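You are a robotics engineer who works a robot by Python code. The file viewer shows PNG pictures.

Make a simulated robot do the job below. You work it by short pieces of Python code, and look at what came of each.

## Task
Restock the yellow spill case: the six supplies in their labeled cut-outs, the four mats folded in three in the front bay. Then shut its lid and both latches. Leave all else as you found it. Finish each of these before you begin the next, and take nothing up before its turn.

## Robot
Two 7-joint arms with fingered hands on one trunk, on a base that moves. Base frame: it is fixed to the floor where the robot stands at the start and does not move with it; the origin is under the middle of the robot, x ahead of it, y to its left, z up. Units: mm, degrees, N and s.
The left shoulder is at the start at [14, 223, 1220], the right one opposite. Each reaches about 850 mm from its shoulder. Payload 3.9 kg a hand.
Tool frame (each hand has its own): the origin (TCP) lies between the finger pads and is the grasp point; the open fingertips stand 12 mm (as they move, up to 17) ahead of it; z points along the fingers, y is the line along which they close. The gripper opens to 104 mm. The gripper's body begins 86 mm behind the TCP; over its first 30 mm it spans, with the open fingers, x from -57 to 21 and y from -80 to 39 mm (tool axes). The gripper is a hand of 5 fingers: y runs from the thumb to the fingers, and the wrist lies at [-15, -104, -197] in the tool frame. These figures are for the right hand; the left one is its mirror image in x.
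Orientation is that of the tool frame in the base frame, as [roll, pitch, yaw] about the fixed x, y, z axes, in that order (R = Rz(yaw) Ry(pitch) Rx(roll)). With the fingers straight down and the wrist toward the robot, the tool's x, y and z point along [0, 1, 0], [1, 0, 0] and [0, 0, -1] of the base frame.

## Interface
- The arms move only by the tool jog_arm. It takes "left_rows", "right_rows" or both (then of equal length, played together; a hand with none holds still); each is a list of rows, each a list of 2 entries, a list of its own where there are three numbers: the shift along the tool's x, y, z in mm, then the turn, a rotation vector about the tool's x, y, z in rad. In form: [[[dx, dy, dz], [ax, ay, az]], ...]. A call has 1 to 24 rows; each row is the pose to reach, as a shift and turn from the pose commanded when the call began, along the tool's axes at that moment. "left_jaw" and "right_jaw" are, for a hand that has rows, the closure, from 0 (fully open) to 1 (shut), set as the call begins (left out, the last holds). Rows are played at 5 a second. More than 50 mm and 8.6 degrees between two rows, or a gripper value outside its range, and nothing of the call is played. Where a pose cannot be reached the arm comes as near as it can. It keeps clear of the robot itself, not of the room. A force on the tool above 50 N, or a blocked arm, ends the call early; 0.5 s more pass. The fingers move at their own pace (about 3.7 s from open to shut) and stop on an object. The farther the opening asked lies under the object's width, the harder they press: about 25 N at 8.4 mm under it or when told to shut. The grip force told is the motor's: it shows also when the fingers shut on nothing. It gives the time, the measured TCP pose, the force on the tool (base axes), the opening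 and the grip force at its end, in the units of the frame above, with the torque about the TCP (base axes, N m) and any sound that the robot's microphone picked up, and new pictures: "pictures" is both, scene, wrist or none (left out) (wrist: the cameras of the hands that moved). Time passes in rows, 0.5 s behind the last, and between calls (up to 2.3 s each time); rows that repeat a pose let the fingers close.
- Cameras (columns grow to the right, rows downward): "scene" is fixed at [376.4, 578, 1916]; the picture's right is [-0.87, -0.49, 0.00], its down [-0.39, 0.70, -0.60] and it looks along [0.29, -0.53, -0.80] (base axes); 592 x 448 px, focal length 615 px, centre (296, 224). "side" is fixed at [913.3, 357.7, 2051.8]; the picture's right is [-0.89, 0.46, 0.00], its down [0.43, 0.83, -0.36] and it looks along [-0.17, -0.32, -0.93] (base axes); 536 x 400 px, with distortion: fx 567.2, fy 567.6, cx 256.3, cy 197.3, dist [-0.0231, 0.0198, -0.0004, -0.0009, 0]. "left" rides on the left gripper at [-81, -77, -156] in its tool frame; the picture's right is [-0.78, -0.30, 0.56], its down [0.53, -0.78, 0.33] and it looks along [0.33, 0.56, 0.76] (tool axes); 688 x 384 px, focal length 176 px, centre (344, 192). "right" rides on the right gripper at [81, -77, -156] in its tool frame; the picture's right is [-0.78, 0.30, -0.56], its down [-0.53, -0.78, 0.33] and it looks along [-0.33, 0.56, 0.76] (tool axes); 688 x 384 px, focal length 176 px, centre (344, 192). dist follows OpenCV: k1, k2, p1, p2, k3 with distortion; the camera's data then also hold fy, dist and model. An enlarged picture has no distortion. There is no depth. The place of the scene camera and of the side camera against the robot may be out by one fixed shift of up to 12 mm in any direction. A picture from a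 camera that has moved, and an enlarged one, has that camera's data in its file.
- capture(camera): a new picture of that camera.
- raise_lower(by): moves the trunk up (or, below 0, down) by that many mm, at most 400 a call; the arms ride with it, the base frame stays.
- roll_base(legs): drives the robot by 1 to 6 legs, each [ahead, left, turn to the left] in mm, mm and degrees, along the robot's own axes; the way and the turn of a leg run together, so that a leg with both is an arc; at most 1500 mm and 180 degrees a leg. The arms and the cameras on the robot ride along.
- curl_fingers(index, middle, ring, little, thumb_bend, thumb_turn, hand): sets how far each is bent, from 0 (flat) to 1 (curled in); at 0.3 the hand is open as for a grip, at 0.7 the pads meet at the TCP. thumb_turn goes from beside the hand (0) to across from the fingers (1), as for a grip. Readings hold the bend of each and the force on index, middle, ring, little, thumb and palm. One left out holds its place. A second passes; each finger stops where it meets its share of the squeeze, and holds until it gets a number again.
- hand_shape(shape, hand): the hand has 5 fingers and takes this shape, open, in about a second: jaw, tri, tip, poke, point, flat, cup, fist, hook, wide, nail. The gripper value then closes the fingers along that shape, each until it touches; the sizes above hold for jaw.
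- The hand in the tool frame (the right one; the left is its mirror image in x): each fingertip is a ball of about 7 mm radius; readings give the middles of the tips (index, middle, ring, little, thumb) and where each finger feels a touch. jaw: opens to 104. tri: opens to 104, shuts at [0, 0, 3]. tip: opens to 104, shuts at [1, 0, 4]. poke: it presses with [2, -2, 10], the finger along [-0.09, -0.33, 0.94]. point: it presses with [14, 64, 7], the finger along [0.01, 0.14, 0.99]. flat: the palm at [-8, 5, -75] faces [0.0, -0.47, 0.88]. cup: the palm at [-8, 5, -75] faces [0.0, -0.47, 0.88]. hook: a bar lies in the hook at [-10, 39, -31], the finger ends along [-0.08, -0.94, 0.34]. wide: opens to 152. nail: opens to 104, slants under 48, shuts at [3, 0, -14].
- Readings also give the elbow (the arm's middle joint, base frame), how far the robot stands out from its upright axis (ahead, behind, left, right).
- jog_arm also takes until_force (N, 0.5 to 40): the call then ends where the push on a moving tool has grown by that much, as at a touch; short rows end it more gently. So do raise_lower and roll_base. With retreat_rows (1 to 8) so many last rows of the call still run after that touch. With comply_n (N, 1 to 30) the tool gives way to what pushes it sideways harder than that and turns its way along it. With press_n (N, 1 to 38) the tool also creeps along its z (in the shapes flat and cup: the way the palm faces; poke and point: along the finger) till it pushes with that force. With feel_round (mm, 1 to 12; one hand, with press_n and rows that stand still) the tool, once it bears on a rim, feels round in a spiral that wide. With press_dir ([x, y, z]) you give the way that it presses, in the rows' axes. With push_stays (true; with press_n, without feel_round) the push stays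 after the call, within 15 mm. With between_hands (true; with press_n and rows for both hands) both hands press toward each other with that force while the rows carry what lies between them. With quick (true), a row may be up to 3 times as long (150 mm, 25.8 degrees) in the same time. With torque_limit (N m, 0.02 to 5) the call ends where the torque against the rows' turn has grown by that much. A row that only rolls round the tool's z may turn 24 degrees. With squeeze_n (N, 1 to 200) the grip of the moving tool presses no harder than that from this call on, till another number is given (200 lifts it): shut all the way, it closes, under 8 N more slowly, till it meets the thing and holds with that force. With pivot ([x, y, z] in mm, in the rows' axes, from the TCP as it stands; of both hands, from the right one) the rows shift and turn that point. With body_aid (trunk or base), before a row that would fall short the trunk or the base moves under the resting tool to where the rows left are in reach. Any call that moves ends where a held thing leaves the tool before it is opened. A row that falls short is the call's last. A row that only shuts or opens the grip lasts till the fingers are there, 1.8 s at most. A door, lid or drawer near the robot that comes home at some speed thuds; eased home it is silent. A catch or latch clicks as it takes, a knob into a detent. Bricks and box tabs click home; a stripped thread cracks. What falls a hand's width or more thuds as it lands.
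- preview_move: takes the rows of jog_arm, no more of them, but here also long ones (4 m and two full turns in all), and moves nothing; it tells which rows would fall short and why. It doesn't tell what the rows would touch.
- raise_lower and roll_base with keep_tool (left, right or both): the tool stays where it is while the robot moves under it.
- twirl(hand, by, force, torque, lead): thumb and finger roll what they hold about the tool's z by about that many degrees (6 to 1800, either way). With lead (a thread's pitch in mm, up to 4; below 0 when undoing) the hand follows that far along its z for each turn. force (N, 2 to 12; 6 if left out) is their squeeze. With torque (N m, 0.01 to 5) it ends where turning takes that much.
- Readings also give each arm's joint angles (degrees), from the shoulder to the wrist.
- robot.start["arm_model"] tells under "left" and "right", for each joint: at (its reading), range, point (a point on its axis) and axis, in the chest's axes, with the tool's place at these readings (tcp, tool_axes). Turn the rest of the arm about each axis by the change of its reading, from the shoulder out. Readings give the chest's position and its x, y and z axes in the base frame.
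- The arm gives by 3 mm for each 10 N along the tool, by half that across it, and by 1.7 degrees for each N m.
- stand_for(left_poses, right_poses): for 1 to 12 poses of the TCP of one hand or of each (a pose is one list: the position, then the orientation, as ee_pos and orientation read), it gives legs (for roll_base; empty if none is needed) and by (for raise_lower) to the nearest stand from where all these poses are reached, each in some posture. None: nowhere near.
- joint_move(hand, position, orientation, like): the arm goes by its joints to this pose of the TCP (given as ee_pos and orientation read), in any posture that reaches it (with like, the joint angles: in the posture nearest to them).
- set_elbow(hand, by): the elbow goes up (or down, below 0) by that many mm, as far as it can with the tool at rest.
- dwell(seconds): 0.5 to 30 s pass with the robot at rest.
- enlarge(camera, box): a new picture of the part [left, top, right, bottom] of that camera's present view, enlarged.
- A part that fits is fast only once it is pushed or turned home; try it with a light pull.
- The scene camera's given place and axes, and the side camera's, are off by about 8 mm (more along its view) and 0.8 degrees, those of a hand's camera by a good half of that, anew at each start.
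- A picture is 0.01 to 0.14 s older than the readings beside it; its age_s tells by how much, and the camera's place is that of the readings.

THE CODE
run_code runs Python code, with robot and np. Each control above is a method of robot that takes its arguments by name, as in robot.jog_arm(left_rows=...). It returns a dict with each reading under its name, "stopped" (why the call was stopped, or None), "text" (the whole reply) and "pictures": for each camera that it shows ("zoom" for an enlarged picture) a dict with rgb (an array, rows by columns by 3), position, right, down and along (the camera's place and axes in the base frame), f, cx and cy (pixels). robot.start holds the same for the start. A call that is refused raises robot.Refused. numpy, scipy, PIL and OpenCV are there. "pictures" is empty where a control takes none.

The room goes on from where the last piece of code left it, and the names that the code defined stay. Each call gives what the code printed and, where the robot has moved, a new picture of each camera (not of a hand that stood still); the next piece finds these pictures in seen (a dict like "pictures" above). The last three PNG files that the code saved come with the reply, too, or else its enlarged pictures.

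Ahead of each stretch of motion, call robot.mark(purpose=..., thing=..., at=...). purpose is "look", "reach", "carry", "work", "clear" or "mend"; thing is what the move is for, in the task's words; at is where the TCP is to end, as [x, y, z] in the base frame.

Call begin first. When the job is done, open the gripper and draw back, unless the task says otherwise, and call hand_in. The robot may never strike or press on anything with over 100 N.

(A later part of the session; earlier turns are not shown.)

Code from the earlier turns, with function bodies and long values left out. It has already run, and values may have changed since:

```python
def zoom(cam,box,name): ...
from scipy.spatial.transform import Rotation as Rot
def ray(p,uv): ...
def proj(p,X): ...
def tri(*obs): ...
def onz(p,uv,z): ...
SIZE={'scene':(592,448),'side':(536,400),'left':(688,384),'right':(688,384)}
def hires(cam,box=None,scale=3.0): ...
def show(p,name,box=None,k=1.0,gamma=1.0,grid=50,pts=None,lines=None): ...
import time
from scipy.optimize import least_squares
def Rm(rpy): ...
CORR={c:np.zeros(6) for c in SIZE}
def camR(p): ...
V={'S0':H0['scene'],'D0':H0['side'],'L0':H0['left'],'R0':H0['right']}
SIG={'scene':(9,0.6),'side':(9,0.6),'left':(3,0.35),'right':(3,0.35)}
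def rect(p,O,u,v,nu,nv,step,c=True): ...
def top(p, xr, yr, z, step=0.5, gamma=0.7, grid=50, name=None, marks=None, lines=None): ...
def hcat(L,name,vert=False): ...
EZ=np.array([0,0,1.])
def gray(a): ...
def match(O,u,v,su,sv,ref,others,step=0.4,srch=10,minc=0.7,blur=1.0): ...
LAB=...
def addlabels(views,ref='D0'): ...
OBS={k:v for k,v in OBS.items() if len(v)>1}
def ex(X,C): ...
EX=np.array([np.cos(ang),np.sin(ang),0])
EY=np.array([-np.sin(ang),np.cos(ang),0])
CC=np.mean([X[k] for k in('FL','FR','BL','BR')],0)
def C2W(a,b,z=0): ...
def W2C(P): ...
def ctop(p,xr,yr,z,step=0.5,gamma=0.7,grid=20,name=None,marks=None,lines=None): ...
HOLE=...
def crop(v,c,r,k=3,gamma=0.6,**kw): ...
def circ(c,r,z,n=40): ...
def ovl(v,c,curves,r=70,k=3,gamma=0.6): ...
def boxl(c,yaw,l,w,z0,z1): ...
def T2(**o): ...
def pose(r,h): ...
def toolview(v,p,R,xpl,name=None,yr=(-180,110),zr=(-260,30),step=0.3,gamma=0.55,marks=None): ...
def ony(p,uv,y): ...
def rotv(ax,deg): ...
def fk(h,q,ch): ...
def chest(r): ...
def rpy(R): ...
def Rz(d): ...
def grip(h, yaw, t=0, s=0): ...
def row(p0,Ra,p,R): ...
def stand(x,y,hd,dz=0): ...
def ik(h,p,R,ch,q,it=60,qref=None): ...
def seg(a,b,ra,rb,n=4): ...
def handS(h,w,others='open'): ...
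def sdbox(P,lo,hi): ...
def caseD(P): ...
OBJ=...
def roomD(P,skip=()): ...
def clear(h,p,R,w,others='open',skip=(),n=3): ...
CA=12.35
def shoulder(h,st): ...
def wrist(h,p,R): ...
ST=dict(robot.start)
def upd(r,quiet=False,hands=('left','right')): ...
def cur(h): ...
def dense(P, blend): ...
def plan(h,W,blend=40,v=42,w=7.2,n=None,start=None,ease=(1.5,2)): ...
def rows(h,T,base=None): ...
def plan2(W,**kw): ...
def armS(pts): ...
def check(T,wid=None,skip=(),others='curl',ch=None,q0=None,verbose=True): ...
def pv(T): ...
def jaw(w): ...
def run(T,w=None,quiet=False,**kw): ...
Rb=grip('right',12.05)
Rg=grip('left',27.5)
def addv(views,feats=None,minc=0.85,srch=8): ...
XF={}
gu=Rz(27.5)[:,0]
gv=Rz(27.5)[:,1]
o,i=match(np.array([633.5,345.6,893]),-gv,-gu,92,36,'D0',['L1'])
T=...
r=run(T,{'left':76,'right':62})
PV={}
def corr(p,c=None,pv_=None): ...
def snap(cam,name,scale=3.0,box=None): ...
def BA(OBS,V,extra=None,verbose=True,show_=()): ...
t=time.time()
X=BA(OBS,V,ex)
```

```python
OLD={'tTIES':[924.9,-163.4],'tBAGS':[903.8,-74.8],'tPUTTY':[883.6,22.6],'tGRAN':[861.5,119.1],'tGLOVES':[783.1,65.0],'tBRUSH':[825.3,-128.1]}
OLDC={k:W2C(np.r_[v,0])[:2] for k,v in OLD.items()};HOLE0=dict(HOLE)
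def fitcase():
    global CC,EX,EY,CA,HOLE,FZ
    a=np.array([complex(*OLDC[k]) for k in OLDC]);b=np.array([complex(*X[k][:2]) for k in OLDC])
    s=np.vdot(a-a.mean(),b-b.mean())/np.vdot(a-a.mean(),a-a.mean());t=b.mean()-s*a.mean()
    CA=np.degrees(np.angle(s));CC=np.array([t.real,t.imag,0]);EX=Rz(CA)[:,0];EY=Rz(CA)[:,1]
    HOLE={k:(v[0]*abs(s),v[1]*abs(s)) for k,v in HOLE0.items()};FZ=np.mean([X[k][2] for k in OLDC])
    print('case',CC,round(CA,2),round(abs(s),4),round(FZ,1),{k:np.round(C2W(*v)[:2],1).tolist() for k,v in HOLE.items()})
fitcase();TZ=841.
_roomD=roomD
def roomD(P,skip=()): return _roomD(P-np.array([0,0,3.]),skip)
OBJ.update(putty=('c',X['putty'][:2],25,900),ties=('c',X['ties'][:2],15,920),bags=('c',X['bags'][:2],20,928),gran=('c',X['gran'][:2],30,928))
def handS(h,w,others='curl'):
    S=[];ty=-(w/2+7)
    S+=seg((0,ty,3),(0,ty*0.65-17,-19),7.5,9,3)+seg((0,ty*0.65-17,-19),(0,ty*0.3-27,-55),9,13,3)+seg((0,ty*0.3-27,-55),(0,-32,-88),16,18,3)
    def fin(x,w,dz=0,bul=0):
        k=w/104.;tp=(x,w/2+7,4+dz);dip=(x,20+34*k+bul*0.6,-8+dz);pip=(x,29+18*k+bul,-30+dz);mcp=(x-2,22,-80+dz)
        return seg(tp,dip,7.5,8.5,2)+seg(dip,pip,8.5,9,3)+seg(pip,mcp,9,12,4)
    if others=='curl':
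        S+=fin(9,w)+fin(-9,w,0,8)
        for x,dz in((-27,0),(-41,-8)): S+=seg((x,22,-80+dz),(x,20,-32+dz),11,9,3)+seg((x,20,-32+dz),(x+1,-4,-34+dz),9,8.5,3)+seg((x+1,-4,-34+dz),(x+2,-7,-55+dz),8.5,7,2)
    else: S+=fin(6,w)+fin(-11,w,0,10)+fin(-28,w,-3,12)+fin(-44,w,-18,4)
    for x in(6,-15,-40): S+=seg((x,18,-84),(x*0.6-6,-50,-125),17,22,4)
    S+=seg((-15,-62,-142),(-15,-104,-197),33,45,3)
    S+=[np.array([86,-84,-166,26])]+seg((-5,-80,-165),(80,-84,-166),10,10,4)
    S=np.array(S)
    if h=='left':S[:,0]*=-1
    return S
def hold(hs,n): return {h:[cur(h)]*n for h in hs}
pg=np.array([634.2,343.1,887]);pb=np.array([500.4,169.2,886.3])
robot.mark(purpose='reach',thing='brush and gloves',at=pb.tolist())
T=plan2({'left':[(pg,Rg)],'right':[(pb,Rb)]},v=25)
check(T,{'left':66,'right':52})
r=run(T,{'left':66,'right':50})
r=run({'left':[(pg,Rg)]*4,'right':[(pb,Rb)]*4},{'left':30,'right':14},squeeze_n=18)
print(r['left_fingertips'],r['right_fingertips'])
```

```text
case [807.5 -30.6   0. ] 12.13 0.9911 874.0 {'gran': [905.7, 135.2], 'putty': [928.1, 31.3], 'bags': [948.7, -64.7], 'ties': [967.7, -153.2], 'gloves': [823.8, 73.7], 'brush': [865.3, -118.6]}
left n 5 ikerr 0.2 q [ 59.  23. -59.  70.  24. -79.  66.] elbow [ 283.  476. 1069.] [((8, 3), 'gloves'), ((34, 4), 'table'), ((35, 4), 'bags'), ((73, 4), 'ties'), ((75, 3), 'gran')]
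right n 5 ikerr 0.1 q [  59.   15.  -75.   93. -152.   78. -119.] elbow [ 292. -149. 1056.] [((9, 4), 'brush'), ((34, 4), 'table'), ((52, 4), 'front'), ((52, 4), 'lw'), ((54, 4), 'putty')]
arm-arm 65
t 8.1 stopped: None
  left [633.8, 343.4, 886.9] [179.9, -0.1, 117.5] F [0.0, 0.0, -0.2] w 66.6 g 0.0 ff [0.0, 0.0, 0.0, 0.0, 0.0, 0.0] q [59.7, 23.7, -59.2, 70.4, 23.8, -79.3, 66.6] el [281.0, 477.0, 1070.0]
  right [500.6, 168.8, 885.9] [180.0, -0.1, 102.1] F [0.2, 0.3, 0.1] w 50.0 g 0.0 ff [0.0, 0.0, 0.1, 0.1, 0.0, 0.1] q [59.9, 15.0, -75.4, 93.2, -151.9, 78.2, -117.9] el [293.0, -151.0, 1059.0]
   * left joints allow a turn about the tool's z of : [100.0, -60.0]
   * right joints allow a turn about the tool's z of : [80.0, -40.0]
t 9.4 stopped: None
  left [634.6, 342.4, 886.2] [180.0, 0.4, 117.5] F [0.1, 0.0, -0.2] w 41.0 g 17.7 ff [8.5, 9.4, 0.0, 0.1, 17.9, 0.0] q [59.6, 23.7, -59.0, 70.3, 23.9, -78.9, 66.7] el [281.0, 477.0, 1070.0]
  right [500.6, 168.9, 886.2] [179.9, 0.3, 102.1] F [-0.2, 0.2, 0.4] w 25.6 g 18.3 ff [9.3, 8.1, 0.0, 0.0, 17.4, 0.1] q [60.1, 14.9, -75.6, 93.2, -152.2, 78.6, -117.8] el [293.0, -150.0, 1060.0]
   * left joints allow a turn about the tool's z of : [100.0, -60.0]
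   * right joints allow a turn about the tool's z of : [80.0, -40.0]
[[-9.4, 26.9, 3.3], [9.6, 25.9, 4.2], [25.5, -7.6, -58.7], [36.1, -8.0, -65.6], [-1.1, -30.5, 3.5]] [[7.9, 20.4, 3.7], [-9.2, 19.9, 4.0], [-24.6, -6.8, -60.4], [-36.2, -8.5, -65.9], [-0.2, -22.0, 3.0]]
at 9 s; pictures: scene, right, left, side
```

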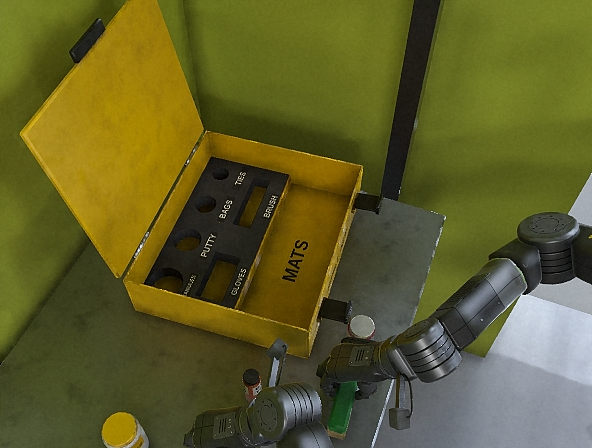

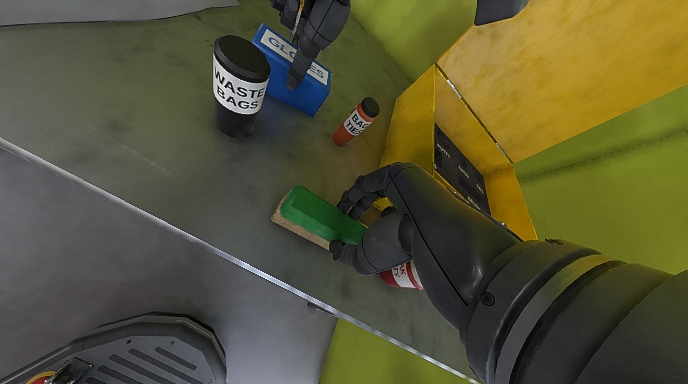

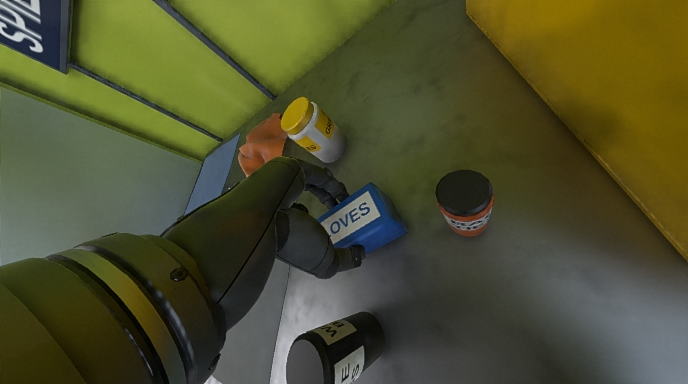

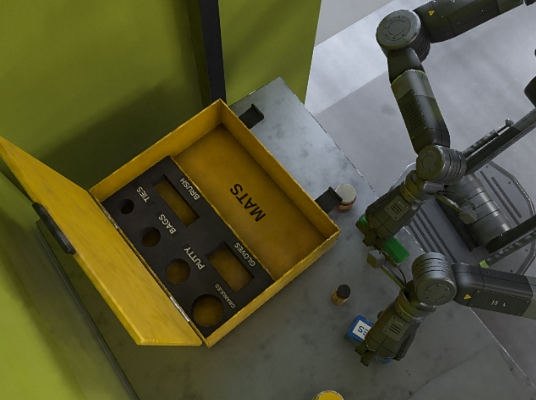

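```python
D=corr(V['D0']);D1=dict(D);D1['position']=D['position']-np.array([0,139,0])
print(tri((D,(1474,137)),(D1,(1578,271))))
def carry(T,b0,b1,n=8):
    # hands and elbows riding with the base from b0 to b1
    for h in T:
        p,R=T[h];q=QQ[h];worst={}
        for t in np.linspace(0,1,n):
            b=np.array(b0)*(1-t)+np.array(b1)*t;dR=Rz(b[2]-b0[2])
            pp=dR@(p-np.r_[b0[:2],0])+np.r_[b[:2],0];RR=dR@R
            pts=fk(h,q,stand(*b))[2]
            S=handS(h,40);S[:,:3]=S[:,:3]@RR.T+pp;S=np.vstack([S,armS(pts)])
            for k,d in roomD(S[:,:3],SK).items(): worst[k]=min(worst.get(k,1e9),round((d-S[:,3]).min()))
        print(h,pp,rpy(RR),sorted([(v,k) for k,v in worst.items()])[:4])
SK=('gloves','brush')
T=plan2({'left':[(pg+[0,0,70],Rg),([590,290,1035],grip('left',12))],'right':[(pb+[0,0,90],Rb),([490,-40,1035],grip('right',6))]},blend=50,v=38)
QQ=check(T,skip=SK);pv(T)
B1=(255,145,6)
carry({h:T[h][-1] for h in T},(0,139,0),B1)
ch=stand(*B1)
for h,nm,z,R in(('left','gloves',890,grip('left',CA)),('right','brush',890,grip('right',CA))):
    q,e,pts=ik(h,C2W(*HOLE[nm],z),R,ch,QQ[h]);print(h,nm,q,e,pts[3])
```

```text
(array([  24.7, -119.1,  911.8]), array([0.7, 0.7]))
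left n 10 ikerr 0.1 q [ 69.  27. -55.  89.  36. -94.  56.] elbow [ 298.  494. 1119.] [((41, 0), 'bags'), ((43, 0), 'table'), ((74, 0), 'ties'), ((79, 0), 'gran'), ((120, 0), 'lw')]
right n 10 ikerr 0.1 q [  67.   46.  -58.  115. -129.   87. -128.] elbow [ 238. -310. 1134.] [((49, 0), 'table'), ((55, 0), 'front'), ((55, 0), 'lw'), ((57, 0), 'latchL'), ((62, 0), 'putty')]
arm-arm 63
preview: ['every row is in reach']
left [ 826.   356.8 1035. ] [180.   0. 108.] [(96, 'gran'), (101, 'bags'), (109, 'ties'), (161, 'lw')]
right [ 761.    18.2 1035. ] [-180.    0.  102.] [(73, 'front'), (90, 'post'), (96, 'latchL'), (129, 'putty')]
left gloves [ 63.4 -12.5 -71.   55.3  19.3 -80.   70.3] 0.057626906746003445 [ 536.6  308.8 1080.9]
right brush [  55.3   51.3  -59.7   82.9 -125.9   54.2 -155.2] 0.0035330493776101132 [ 500.3 -299.8 1102. ]
at 9 s; pictures: scene, side
```

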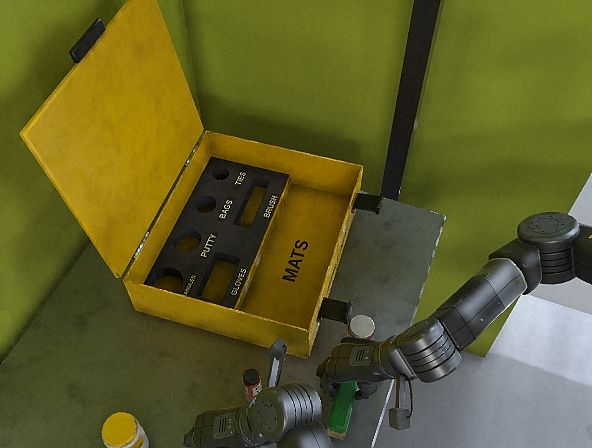

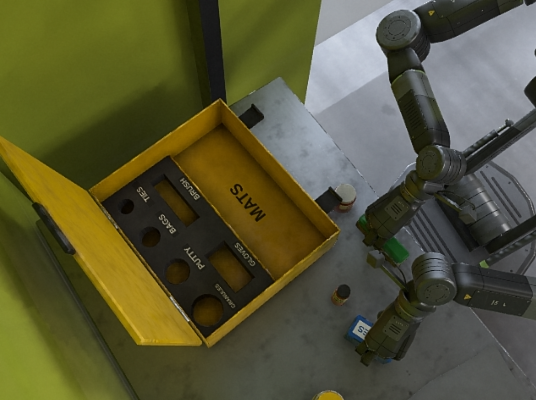

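```python
GP={'gloves':cur('left'),'brush':cur('right')}
robot.mark(purpose='carry',thing='brush and gloves',at=C2W(*HOLE['brush'],890).tolist())
r=run(T)
r=upd(robot.roll_base(legs=[[258,-8,6]]))
print(r['robot x, y, heading'],r['chest position'],r['chest axes'],r['stands out'])
snap('left','L3');snap('right','R3');snap('scene','S3');snap('side','D3')
show(V['L3'],'a',[300,0,1800,1152],gamma=0.7)
show(V['R3'],'b',[200,0,1700,1152],gamma=0.7)
```

```text
t 12.6 stopped: None
  left [590.3, 289.4, 1035.6] [-179.5, -0.2, 102.1] F [0.4, 0.2, -0.7] w 38.9 g 18.1 ff [8.9, 9.0, 0.1, 0.0, 17.8, 0.0] q [69.6, 26.6, -55.2, 89.0, 36.3, -94.6, 56.1] el [297.0, 493.0, 1123.0]
  right [489.2, -40.1, 1034.2] [179.9, -0.3, 96.0] F [0.1, 0.2, -0.6] w 24.8 g 17.8 ff [9.3, 8.7, 0.0, 0.0, 18.1, 0.1] q [66.5, 46.4, -57.3, 115.4, -129.5, 87.5, -128.0] el [236.0, -311.0, 1133.0]
   * left joints allow a turn about the tool's z of : [120.0, -100.0]
   * right joints allow a turn about the tool's z of : [320.0, -30.0]
t 15.3 stopped: None
  left [828.6, 356.4, 1036.0] [-179.6, -0.1, 108.2] F [0.1, 0.4, -1.1] w 39.2 g 18.1 ff [9.0, 9.0, 0.0, 0.0, 18.1, 0.0] q [69.6, 26.6, -55.2, 89.1, 36.3, -94.6, 56.1] el [516.0, 528.0, 1123.0]
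  right [762.4, 18.2, 1034.3] [-179.9, -0.1, 102.0] F [0.2, 0.1, -0.7] w 24.8 g 18.2 ff [9.5, 8.8, 0.1, 0.0, 18.1, 0.0] q [66.7, 46.3, -57.4, 115.4, -129.5, 87.8, -128.0] el [540.0, -277.0, 1133.0]
[259.6, 146.8, 6.2] [233.8, 140.5, 1220.4] [[0.9942, 0.1063, -0.0147], [-0.1063, 0.9943, 0.0004], [0.0147, 0.0011, 0.9999]] [650.0, 340.0, 430.0, 520.0]
at 15 s; pictures: scene, right, left, side, a.png, b.png
```

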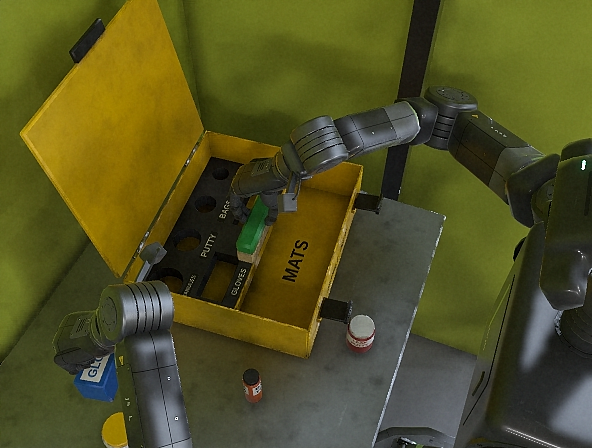

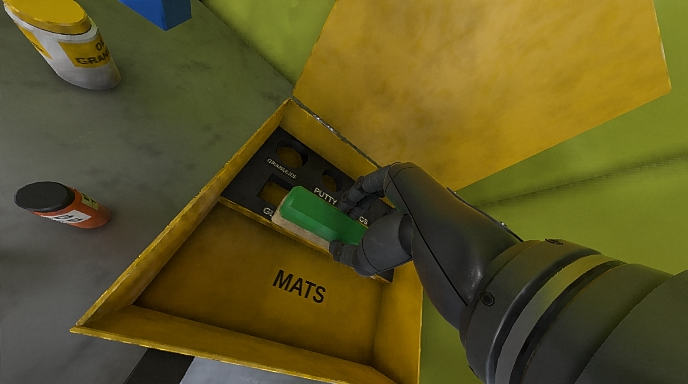

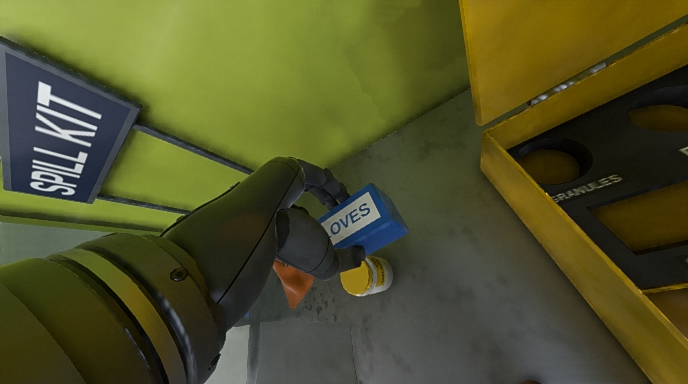

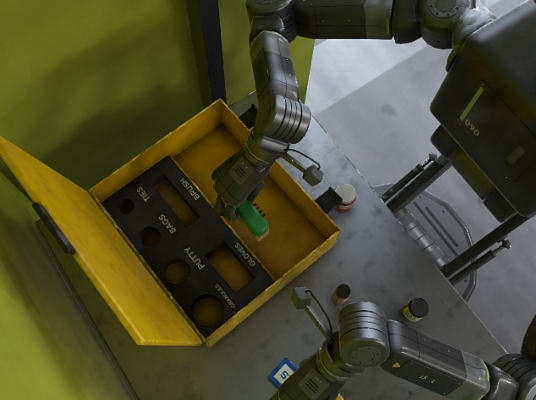

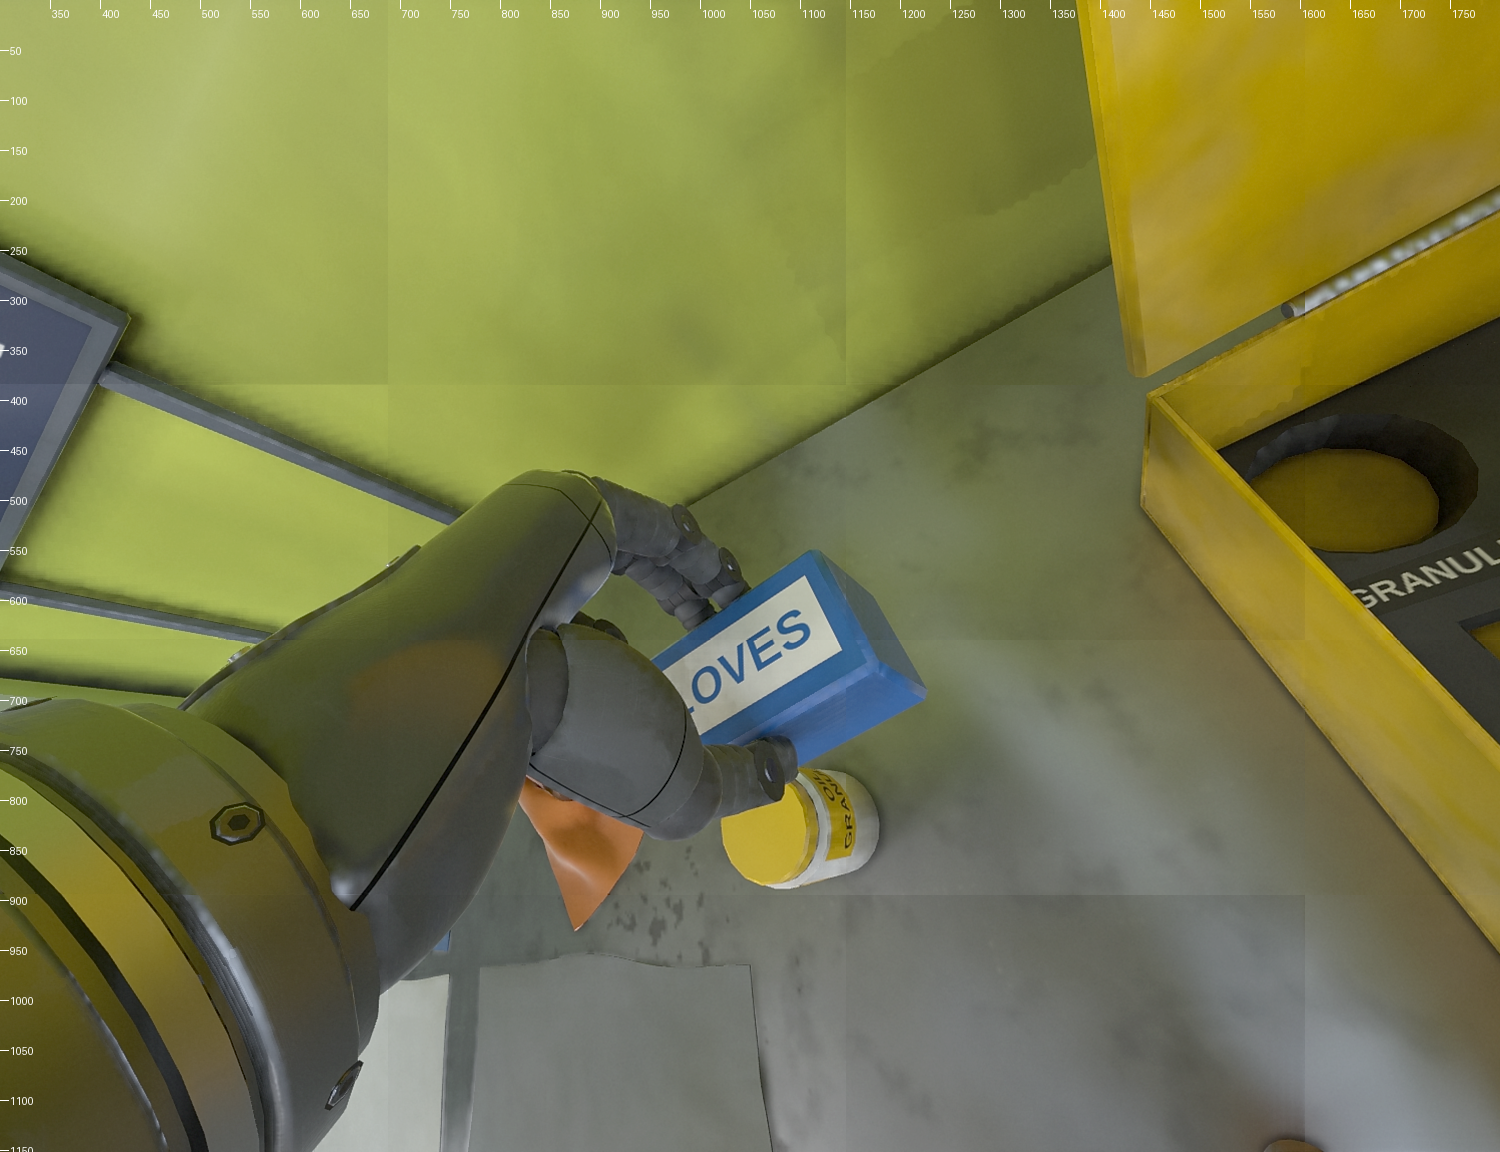

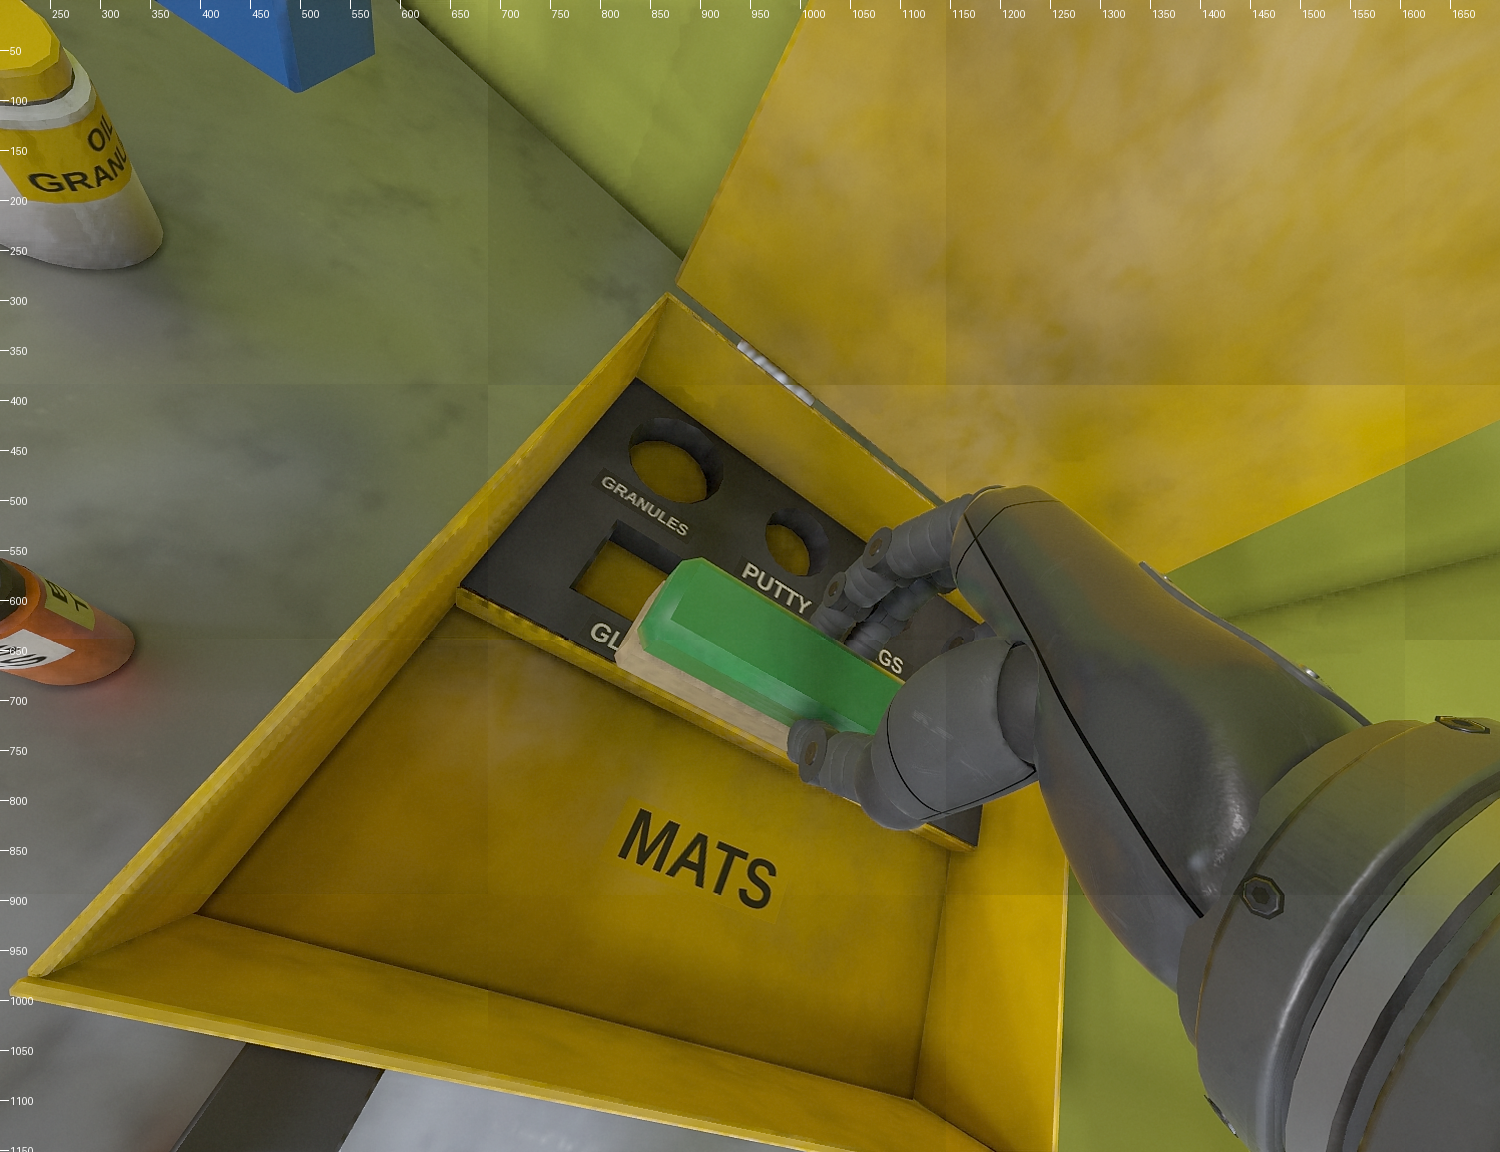

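```python
del XF['tGL']
addv(['L3','R3'],srch=10)
OBS['BL']['R3']=(868,292);OBS['BL']['L3']=(1448,394);OBS['BLb']['L3']=(1441,507);OBS['m2']['L3']=(1050,965);OBS['gran']['L3']=(1064,833)
X=BA(OBS,V,ex,verbose=False,show_=('tGRAN','tPUTTY','tMATS','BL','BLb','gran','m2','tGL','bA','bD'));fitcase()
def tbox(p,R,c,yaw,l,w,z0,z1):
    # box in tool frame: long side along tool x
    return [L@R.T+p for L in boxl(c,yaw,l,w,z0,z1)]
pl,Rl=cur('left');pr,Rr=cur('right')
gbx=tbox(pl,Rl,[0,-1.5],0,99,46.5,-10,45);bbx=tbox(pr,Rr,[0,-0.7],0,130,31,-6,45)+tbox(pr,Rr,[0,-0.7],0,120.5,21.5,-6,-6)[:1]
hcat([hcat([ovl('L3',pl,gbx,160,2.5),ovl('S3',pl-[0,0,20],gbx,100,4)],None),hcat([ovl('R3',pr,bbx,200,2),ovl('S3',pr-[0,0,20],bbx,100,4)],None)],'a',True)
hcat([ovl('D3',pr-[0,0,20],bbx,100,4),ovl('D3',pl-[0,0,20],gbx,100,4)],'b')
```

```text
tPUTTY {'R3': [0.5, 0.9]}
tGRAN {'L3': [0.2, 1.3], 'R3': [0.6, 0.9]}
tMATS {'R3': [0.2, 1.0]}
scene [3.65, 3.24, 25.9, -0.0, 0.14, -0.12]
side [3.79, 6.53, 0.11, 0.09, 0.02, -0.44]
left [0.88, -0.71, 1.31, -0.05, -0.45, 0.41]
right [0.79, -3.34, -2.36, -0.27, 0.05, 0.52]
{'R3': [-0.1, -0.19, -0.02, 0.02, -0.01, 0.0], 'L3': [0.04, -0.5, 0.3, 0.07, -0.0, 0.08], 'L2': [-0.02, 0.72, 0.07, -0.02, 0.02, -0.01], 'R1': [0.11, 0.14, -0.08, -0.03, 0.02, -0.01]}
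BL [934.7 201.  951.3] {'S0': [0.0, -1.7], 'L0': [-0.4, -0.1], 'L1': [-0.7, 1.4], 'R2': [0.5, 0.2], 'R3': [-0.1, -0.1], 'L3': [0.2, 0.4]}
BLb [934.5 201.6 842.5] {'D0': [0.2, 0.0], 'S0': [0.9, -0.1], 'L1': [0.7, 0.4], 'L2': [-0.5, -0.3], 'R2': [-0.3, 0.0], 'L3': [-0.3, -0.8]}
tPUTTY [880.3  22.4 875. ] {'D0': [-0.1, -0.2], 'S0': [-0.1, 0.0], 'L0': [0.0, 0.0], 'R0': [-0.2, 0.1], 'L1': [-0.2, 0.0], 'R1': [-0.1, 0.1], 'R2': [0.3, -0.0], 'R3': [0.0, 0.1]}
tGRAN [858.8 117.9 875. ] {'D0': [-0.2, -0.2], 'S0': [-0.2, -0.1], 'L0': [-0.1, -0.0], 'R0': [-0.2, 0.1], 'L3': [0.0, 0.1], 'R3': [-0.0, -0.0]}
tMATS [723.4 -44.7 847.3] {'D0': [0.2, 0.1], 'S0': [-0.2, -0.1], 'L0': [0.2, -0.0], 'R3': [0.0, -0.1]}
bA [522.9 112.6 893.6] {'D0': [-0.2, 0.5], 'L0': [0.3, -0.4], 'R0': [-0.3, 0.2]}
bD [477.2 225.4 893.9] {'S0': [-0.0, -0.7], 'L0': [0.1, -0.2], 'R2': [-0.7, -0.1]}
tGL [633.6 342.7 897.2] {'D0': [0.3, 0.0], 'L1': [0.3, -0.4], 'L2': [0.4, -0.2], 'R2': [-0.6, -0.3]}
gran [777.5 411.6 933.4] {'S0': [1.8, -0.6], 'L1': [-0.9, 0.2], 'L2': [-1.4, 1.6], 'L3': [0.2, -3.0]}
m2 [696.5 485.4 841.7] {'L1': [-0.9, -1.2], 'L2': [0.6, -0.7], 'R2': [-0.9, 0.8], 'L3': [-0.5, 0.5]}
case [806.6 -30.2   0. ] 12.13 0.989 875.0 {'gran': [904.5, 135.3], 'putty': [926.8, 31.5], 'bags': [947.4, -64.2], 'ties': [966.4, -152.5], 'gloves': [822.8, 73.9], 'brush': [864.2, -118.0]}
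at 15 s; pictures: a.png, b.png
```

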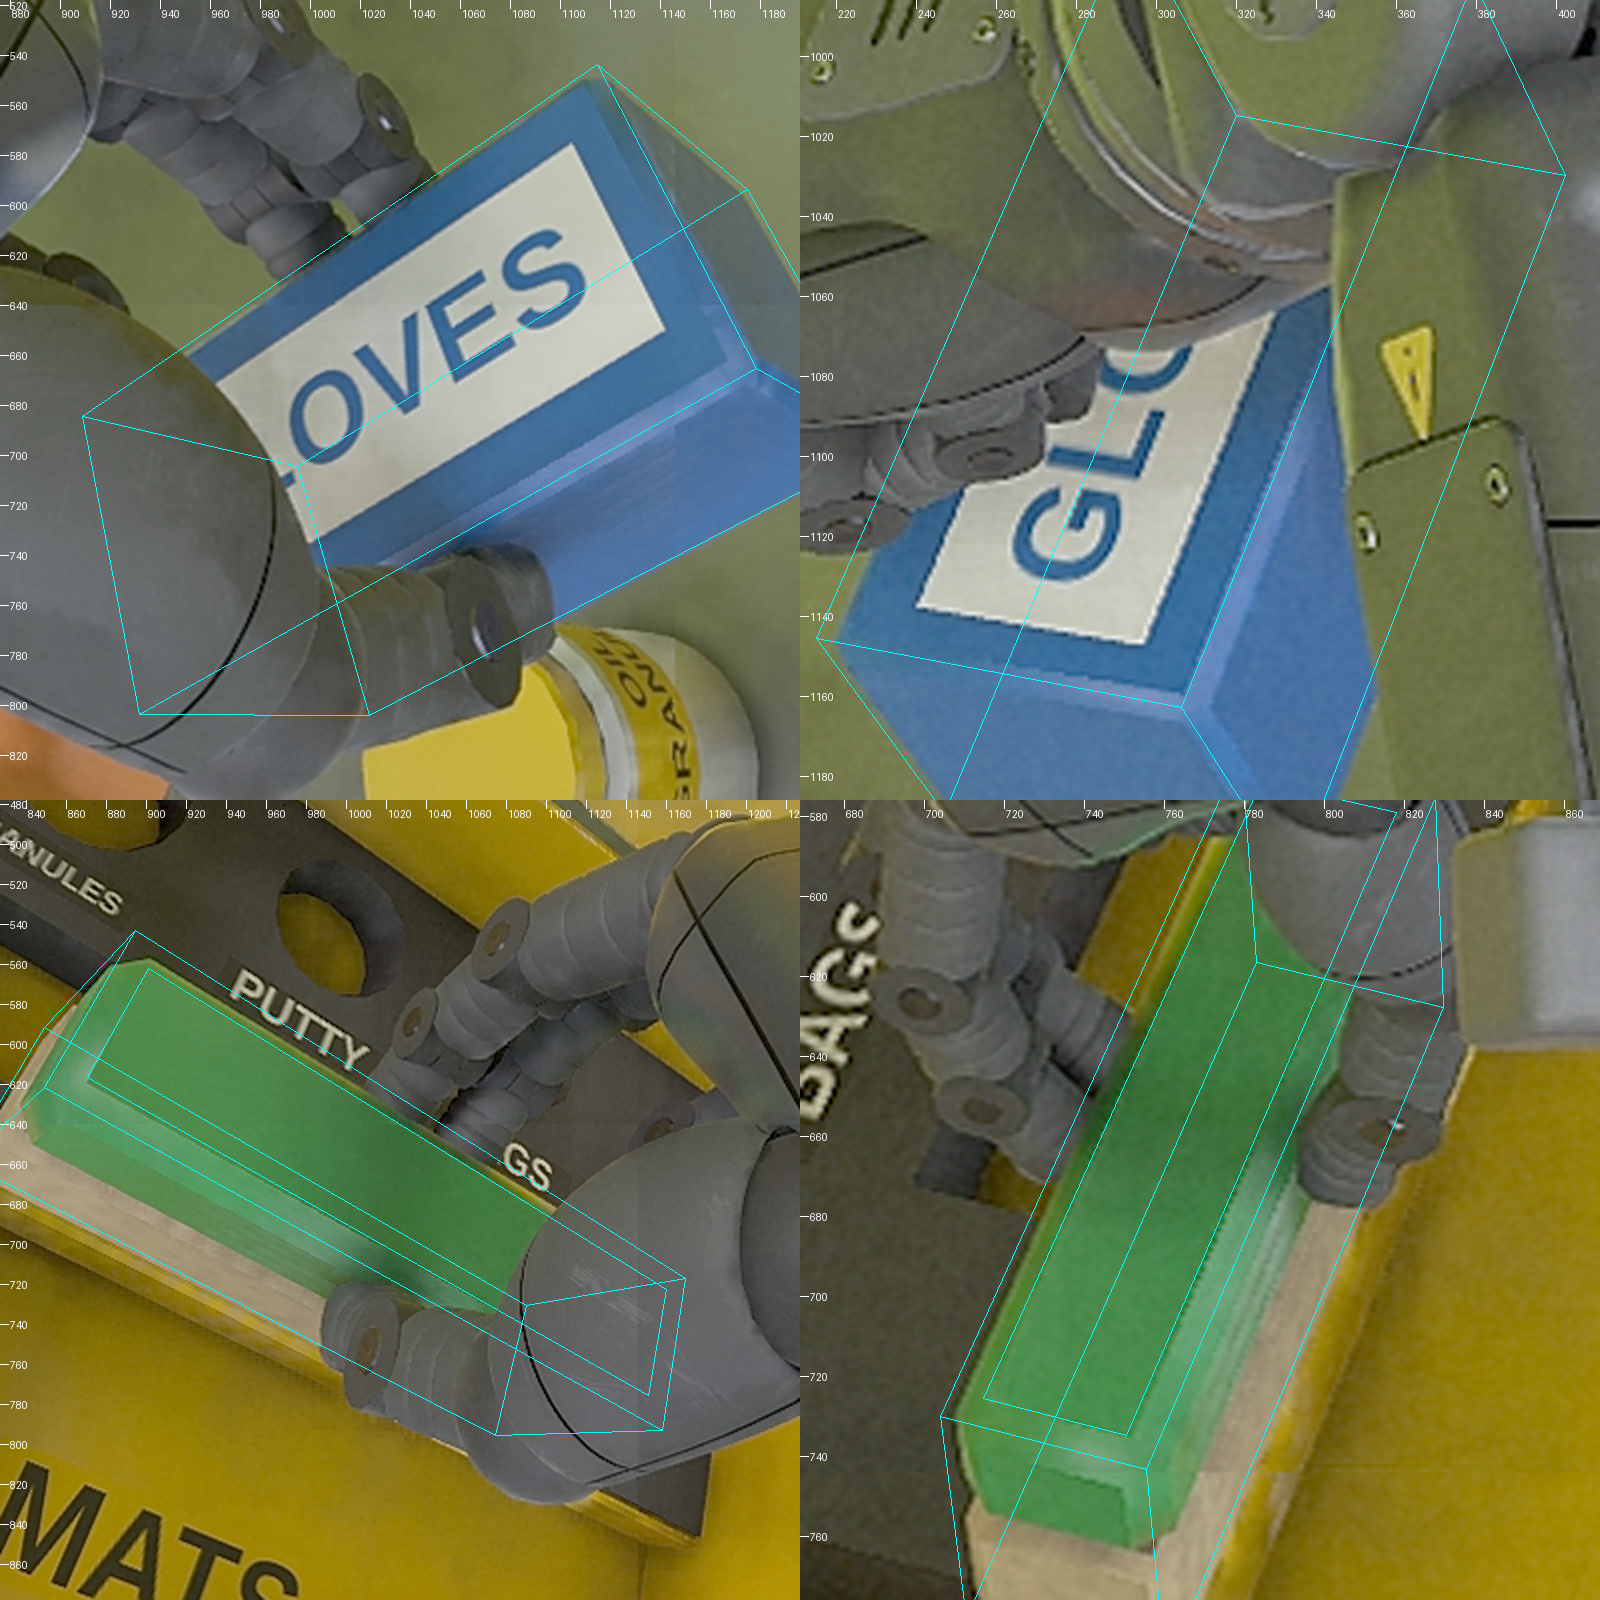

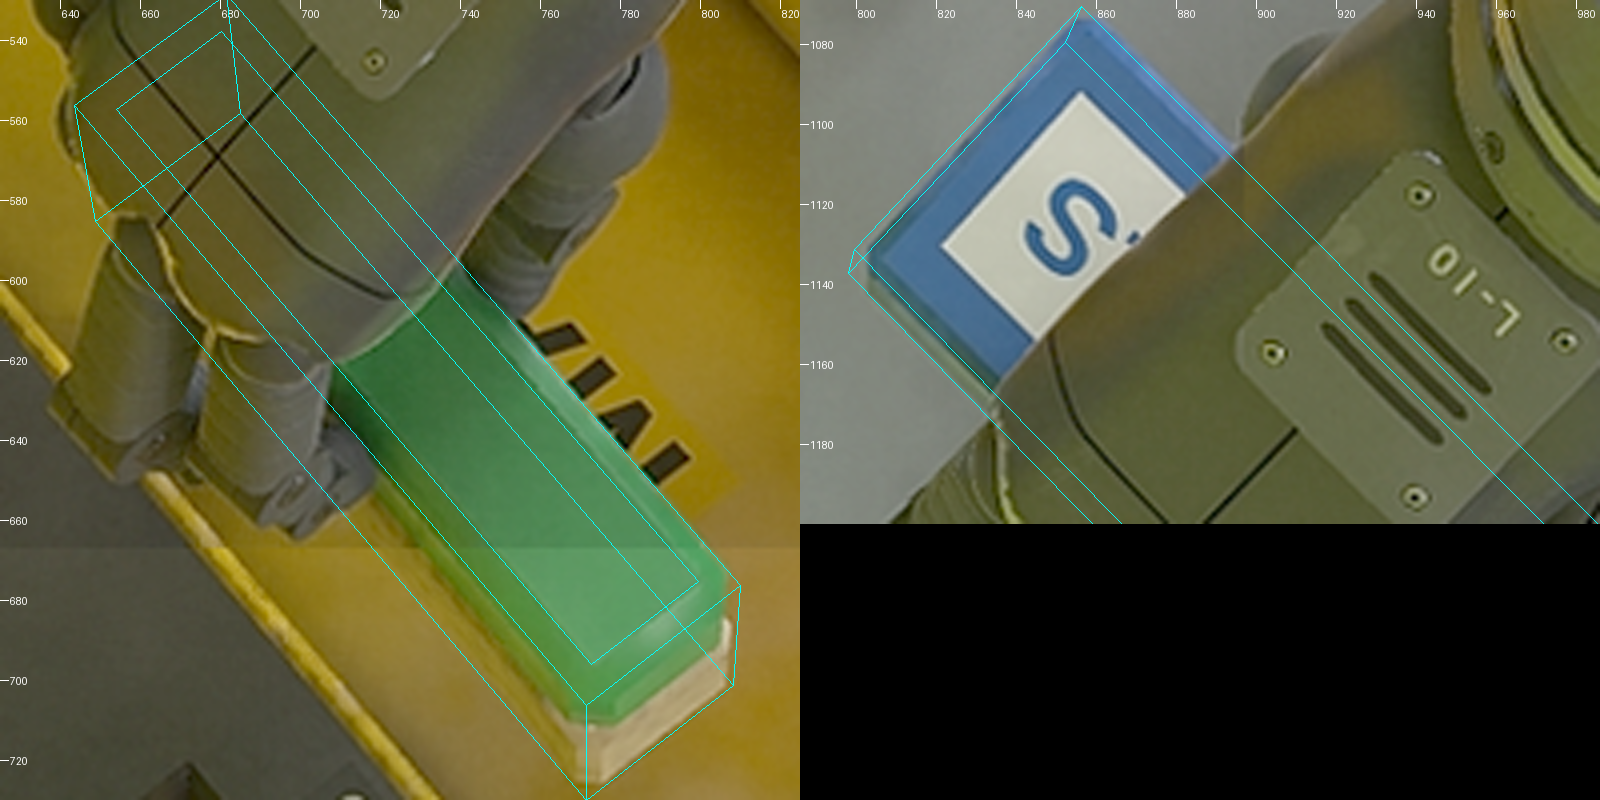

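```python
TZ=842.
def roomD(P,skip=()): return _roomD(P-np.array([0,0,4.]),skip)
def trim(h,w=None): pass
Rc=grip('right',CA);pt=C2W(*HOLE['brush'],0)+0.7*EX
robot.mark(purpose='carry',thing='brush',at=(pt+[0,0,891]).tolist())
T=plan2({'right':[(pt+[0,0,1000],Rc),(pt+[0,0,930],Rc)]},blend=60,v=36)
check(T,skip=SK);pv(T)
r=run(T)
snap('right','R4')
def holecurves(nm,z=None):
    z=z or FZ;c=C2W(*HOLE[nm],z)
    d={'gran':67.3,'putty':57.3,'bags':47.4,'ties':37.5}
    if nm in d: return [circ(c,d[nm]/2,z)]
    l,w={'gloves':(106.3,54.4),'brush':(136.5,38.3)}[nm]
    return boxl(c,CA+90,l,w,z,z)[:1]
pr,Rr=cur('right');bbx=tbox(pr,Rr,[0,-0.7],0,130,31,-6,45)
ovl('R4',pr-[0,0,40],bbx+holecurves('brush'),250,2).save('a.png')
print(pr-pt)
```

```text
right n 8 ikerr 0.2 q [  57.   53.  -57.   87. -125.   60. -155.] elbow [ 504. -307. 1113.] [((44, 7), 'foam'), ((53, 7), 'rw'), ((65, 4), 'post'), ((76, 7), 'table'), ((83, 7), 'back')]
arm-arm 153
preview: ['every row is in reach']
t 18.2 stopped: None
  right [865.9, -117.7, 930.5] [-179.9, -0.1, 102.0] F [0.4, 0.9, -0.4] w 24.1 g 18.6 ff [9.2, 8.1, 0.0, 0.1, 17.4, 0.1] q [57.9, 52.9, -57.4, 87.1, -124.4, 60.0, -154.4] el [504.0, -307.0, 1115.0]
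   * right joints allow a turn about the tool's z of : [140.0, -10.0]
[  1.    0.2 930.5]
at 18 s; pictures: scene, right, side, a.png
```

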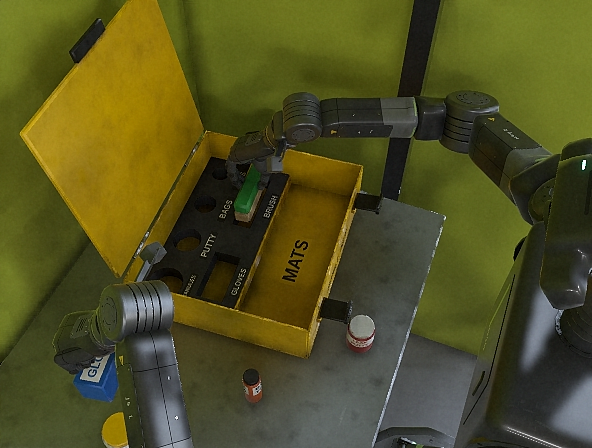

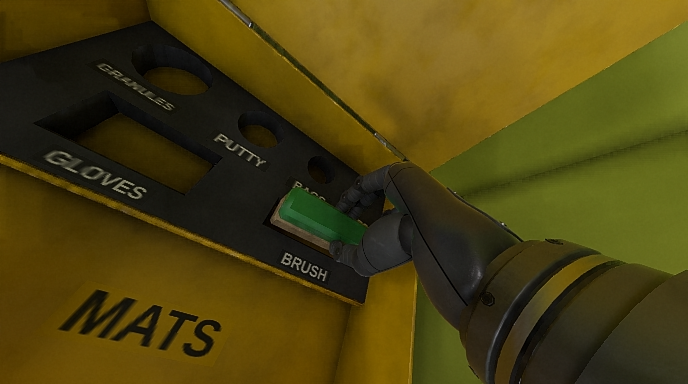

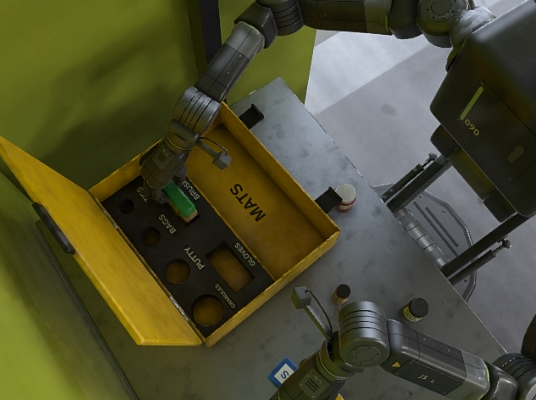

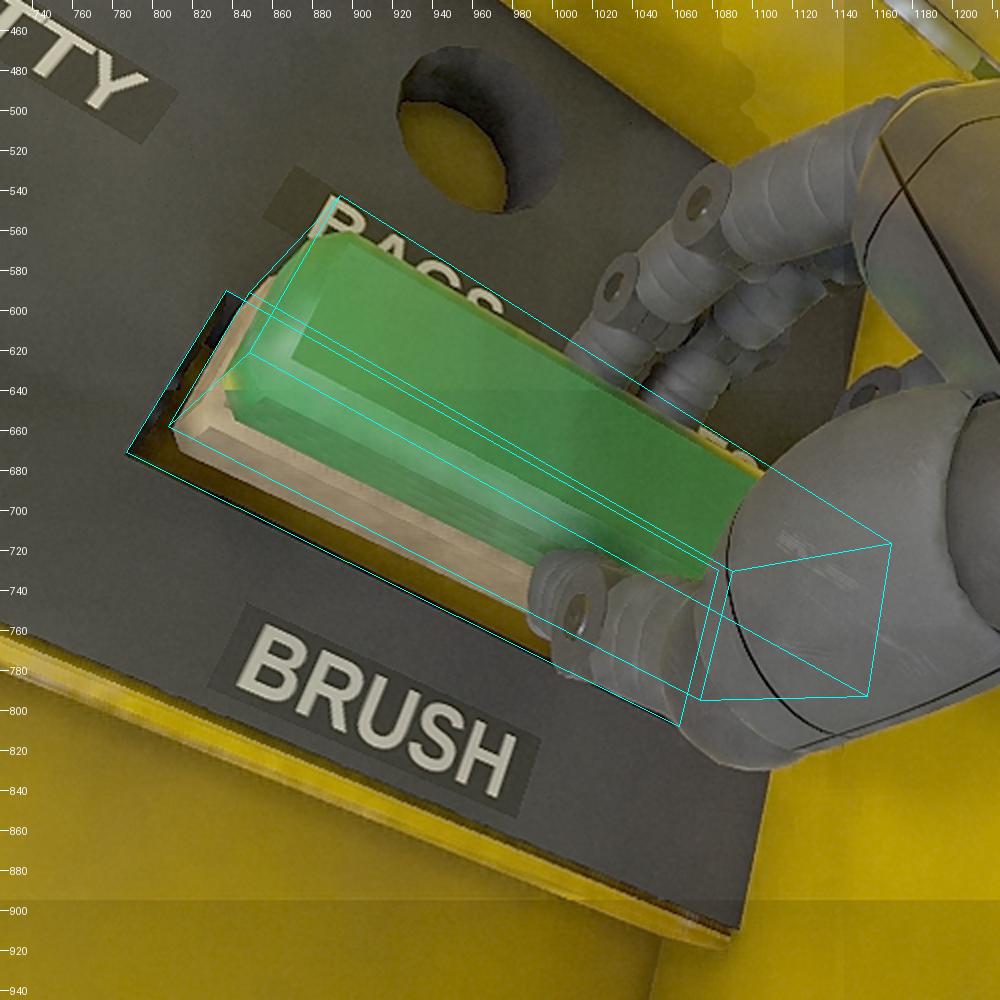

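```python
def down(h,p,R,step=5,F=5,**kw):
    p0,_=cur(h);n=max(2,int(np.ceil(np.linalg.norm(p-p0)/step)))
    T={h:[(np.r_[p0[:2]+(p[:2]-p0[:2])*min(1,(i+1)/2),p0[2]+(p[2]-p0[2])*(i+1)/n],R) for i in range(n)]}
    return run(T,until_force=F,**kw)
r=down('right',pt+[0,0,886],Rc,F=4)
```

```text
t 20.0 stopped: stopped in row 6 (right hand): the force on the tool changed by as much as was asked; the commanded pose now lies on the row's line, as far along as the tool got
  right [864.9, -118.0, 911.1] [-179.8, -0.1, 102.1] F [0.0, -0.4, -0.9] w 24.1 g 18.1 ff [9.6, 8.0, 0.0, 0.0, 17.3, 0.0] q [56.2, 52.6, -58.1, 86.2, -125.5, 57.6, -154.2] el [502.0, -306.0, 1109.0]
   * right joints allow a turn about the tool's z of : [130.0, -10.0]
at 20 s; pictures: scene, right, side
```

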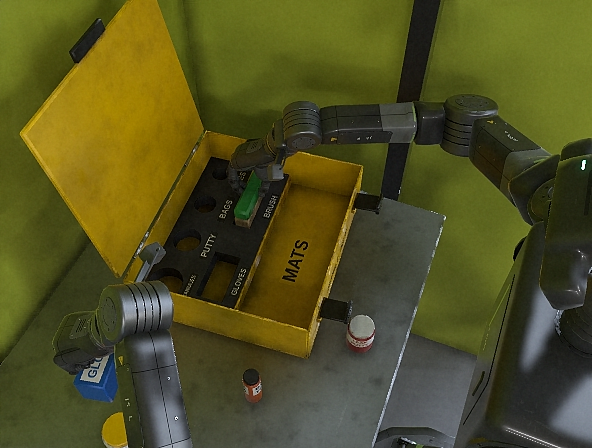

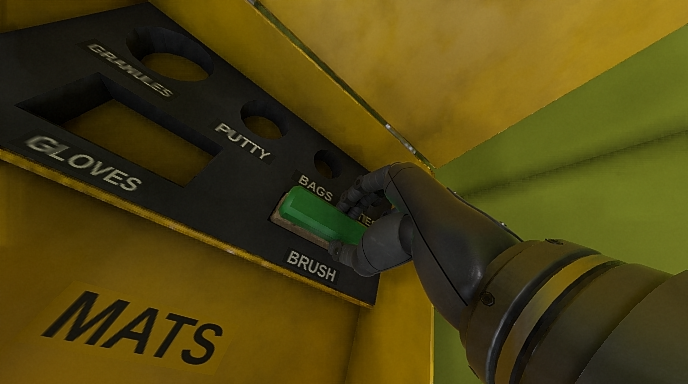

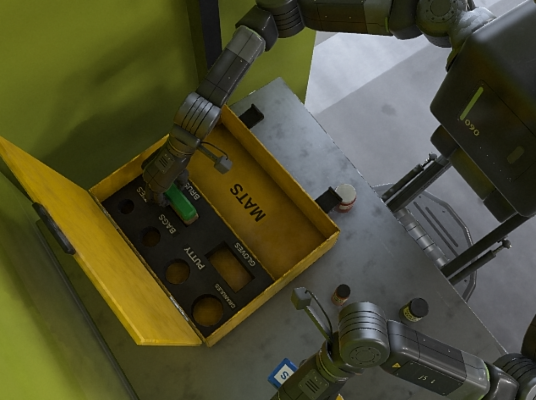

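```python
snap('right','R5');snap('scene','S5',4.0,[180,130,330,260]);snap('side','D5',4.0,[120,140,260,260])
pr,Rr=cur('right');bbx=tbox(pr,Rr,[0,-0.7],0,130,31,-6,45)
hcat([ovl('R5',pr-[0,0,30],bbx+holecurves('brush'),200,2),crop('R5',proj(corr(V['R5']),pr-[0,0,30]),200,2)],'a')
hcat([ovl('S5',pr-[0,0,30],bbx+holecurves('brush'),160,2.5),ovl('D5',pr-[0,0,30],bbx+holecurves('brush'),160,2.5)],'b')
```

```text
at 20 s; pictures: a.png, b.png
```

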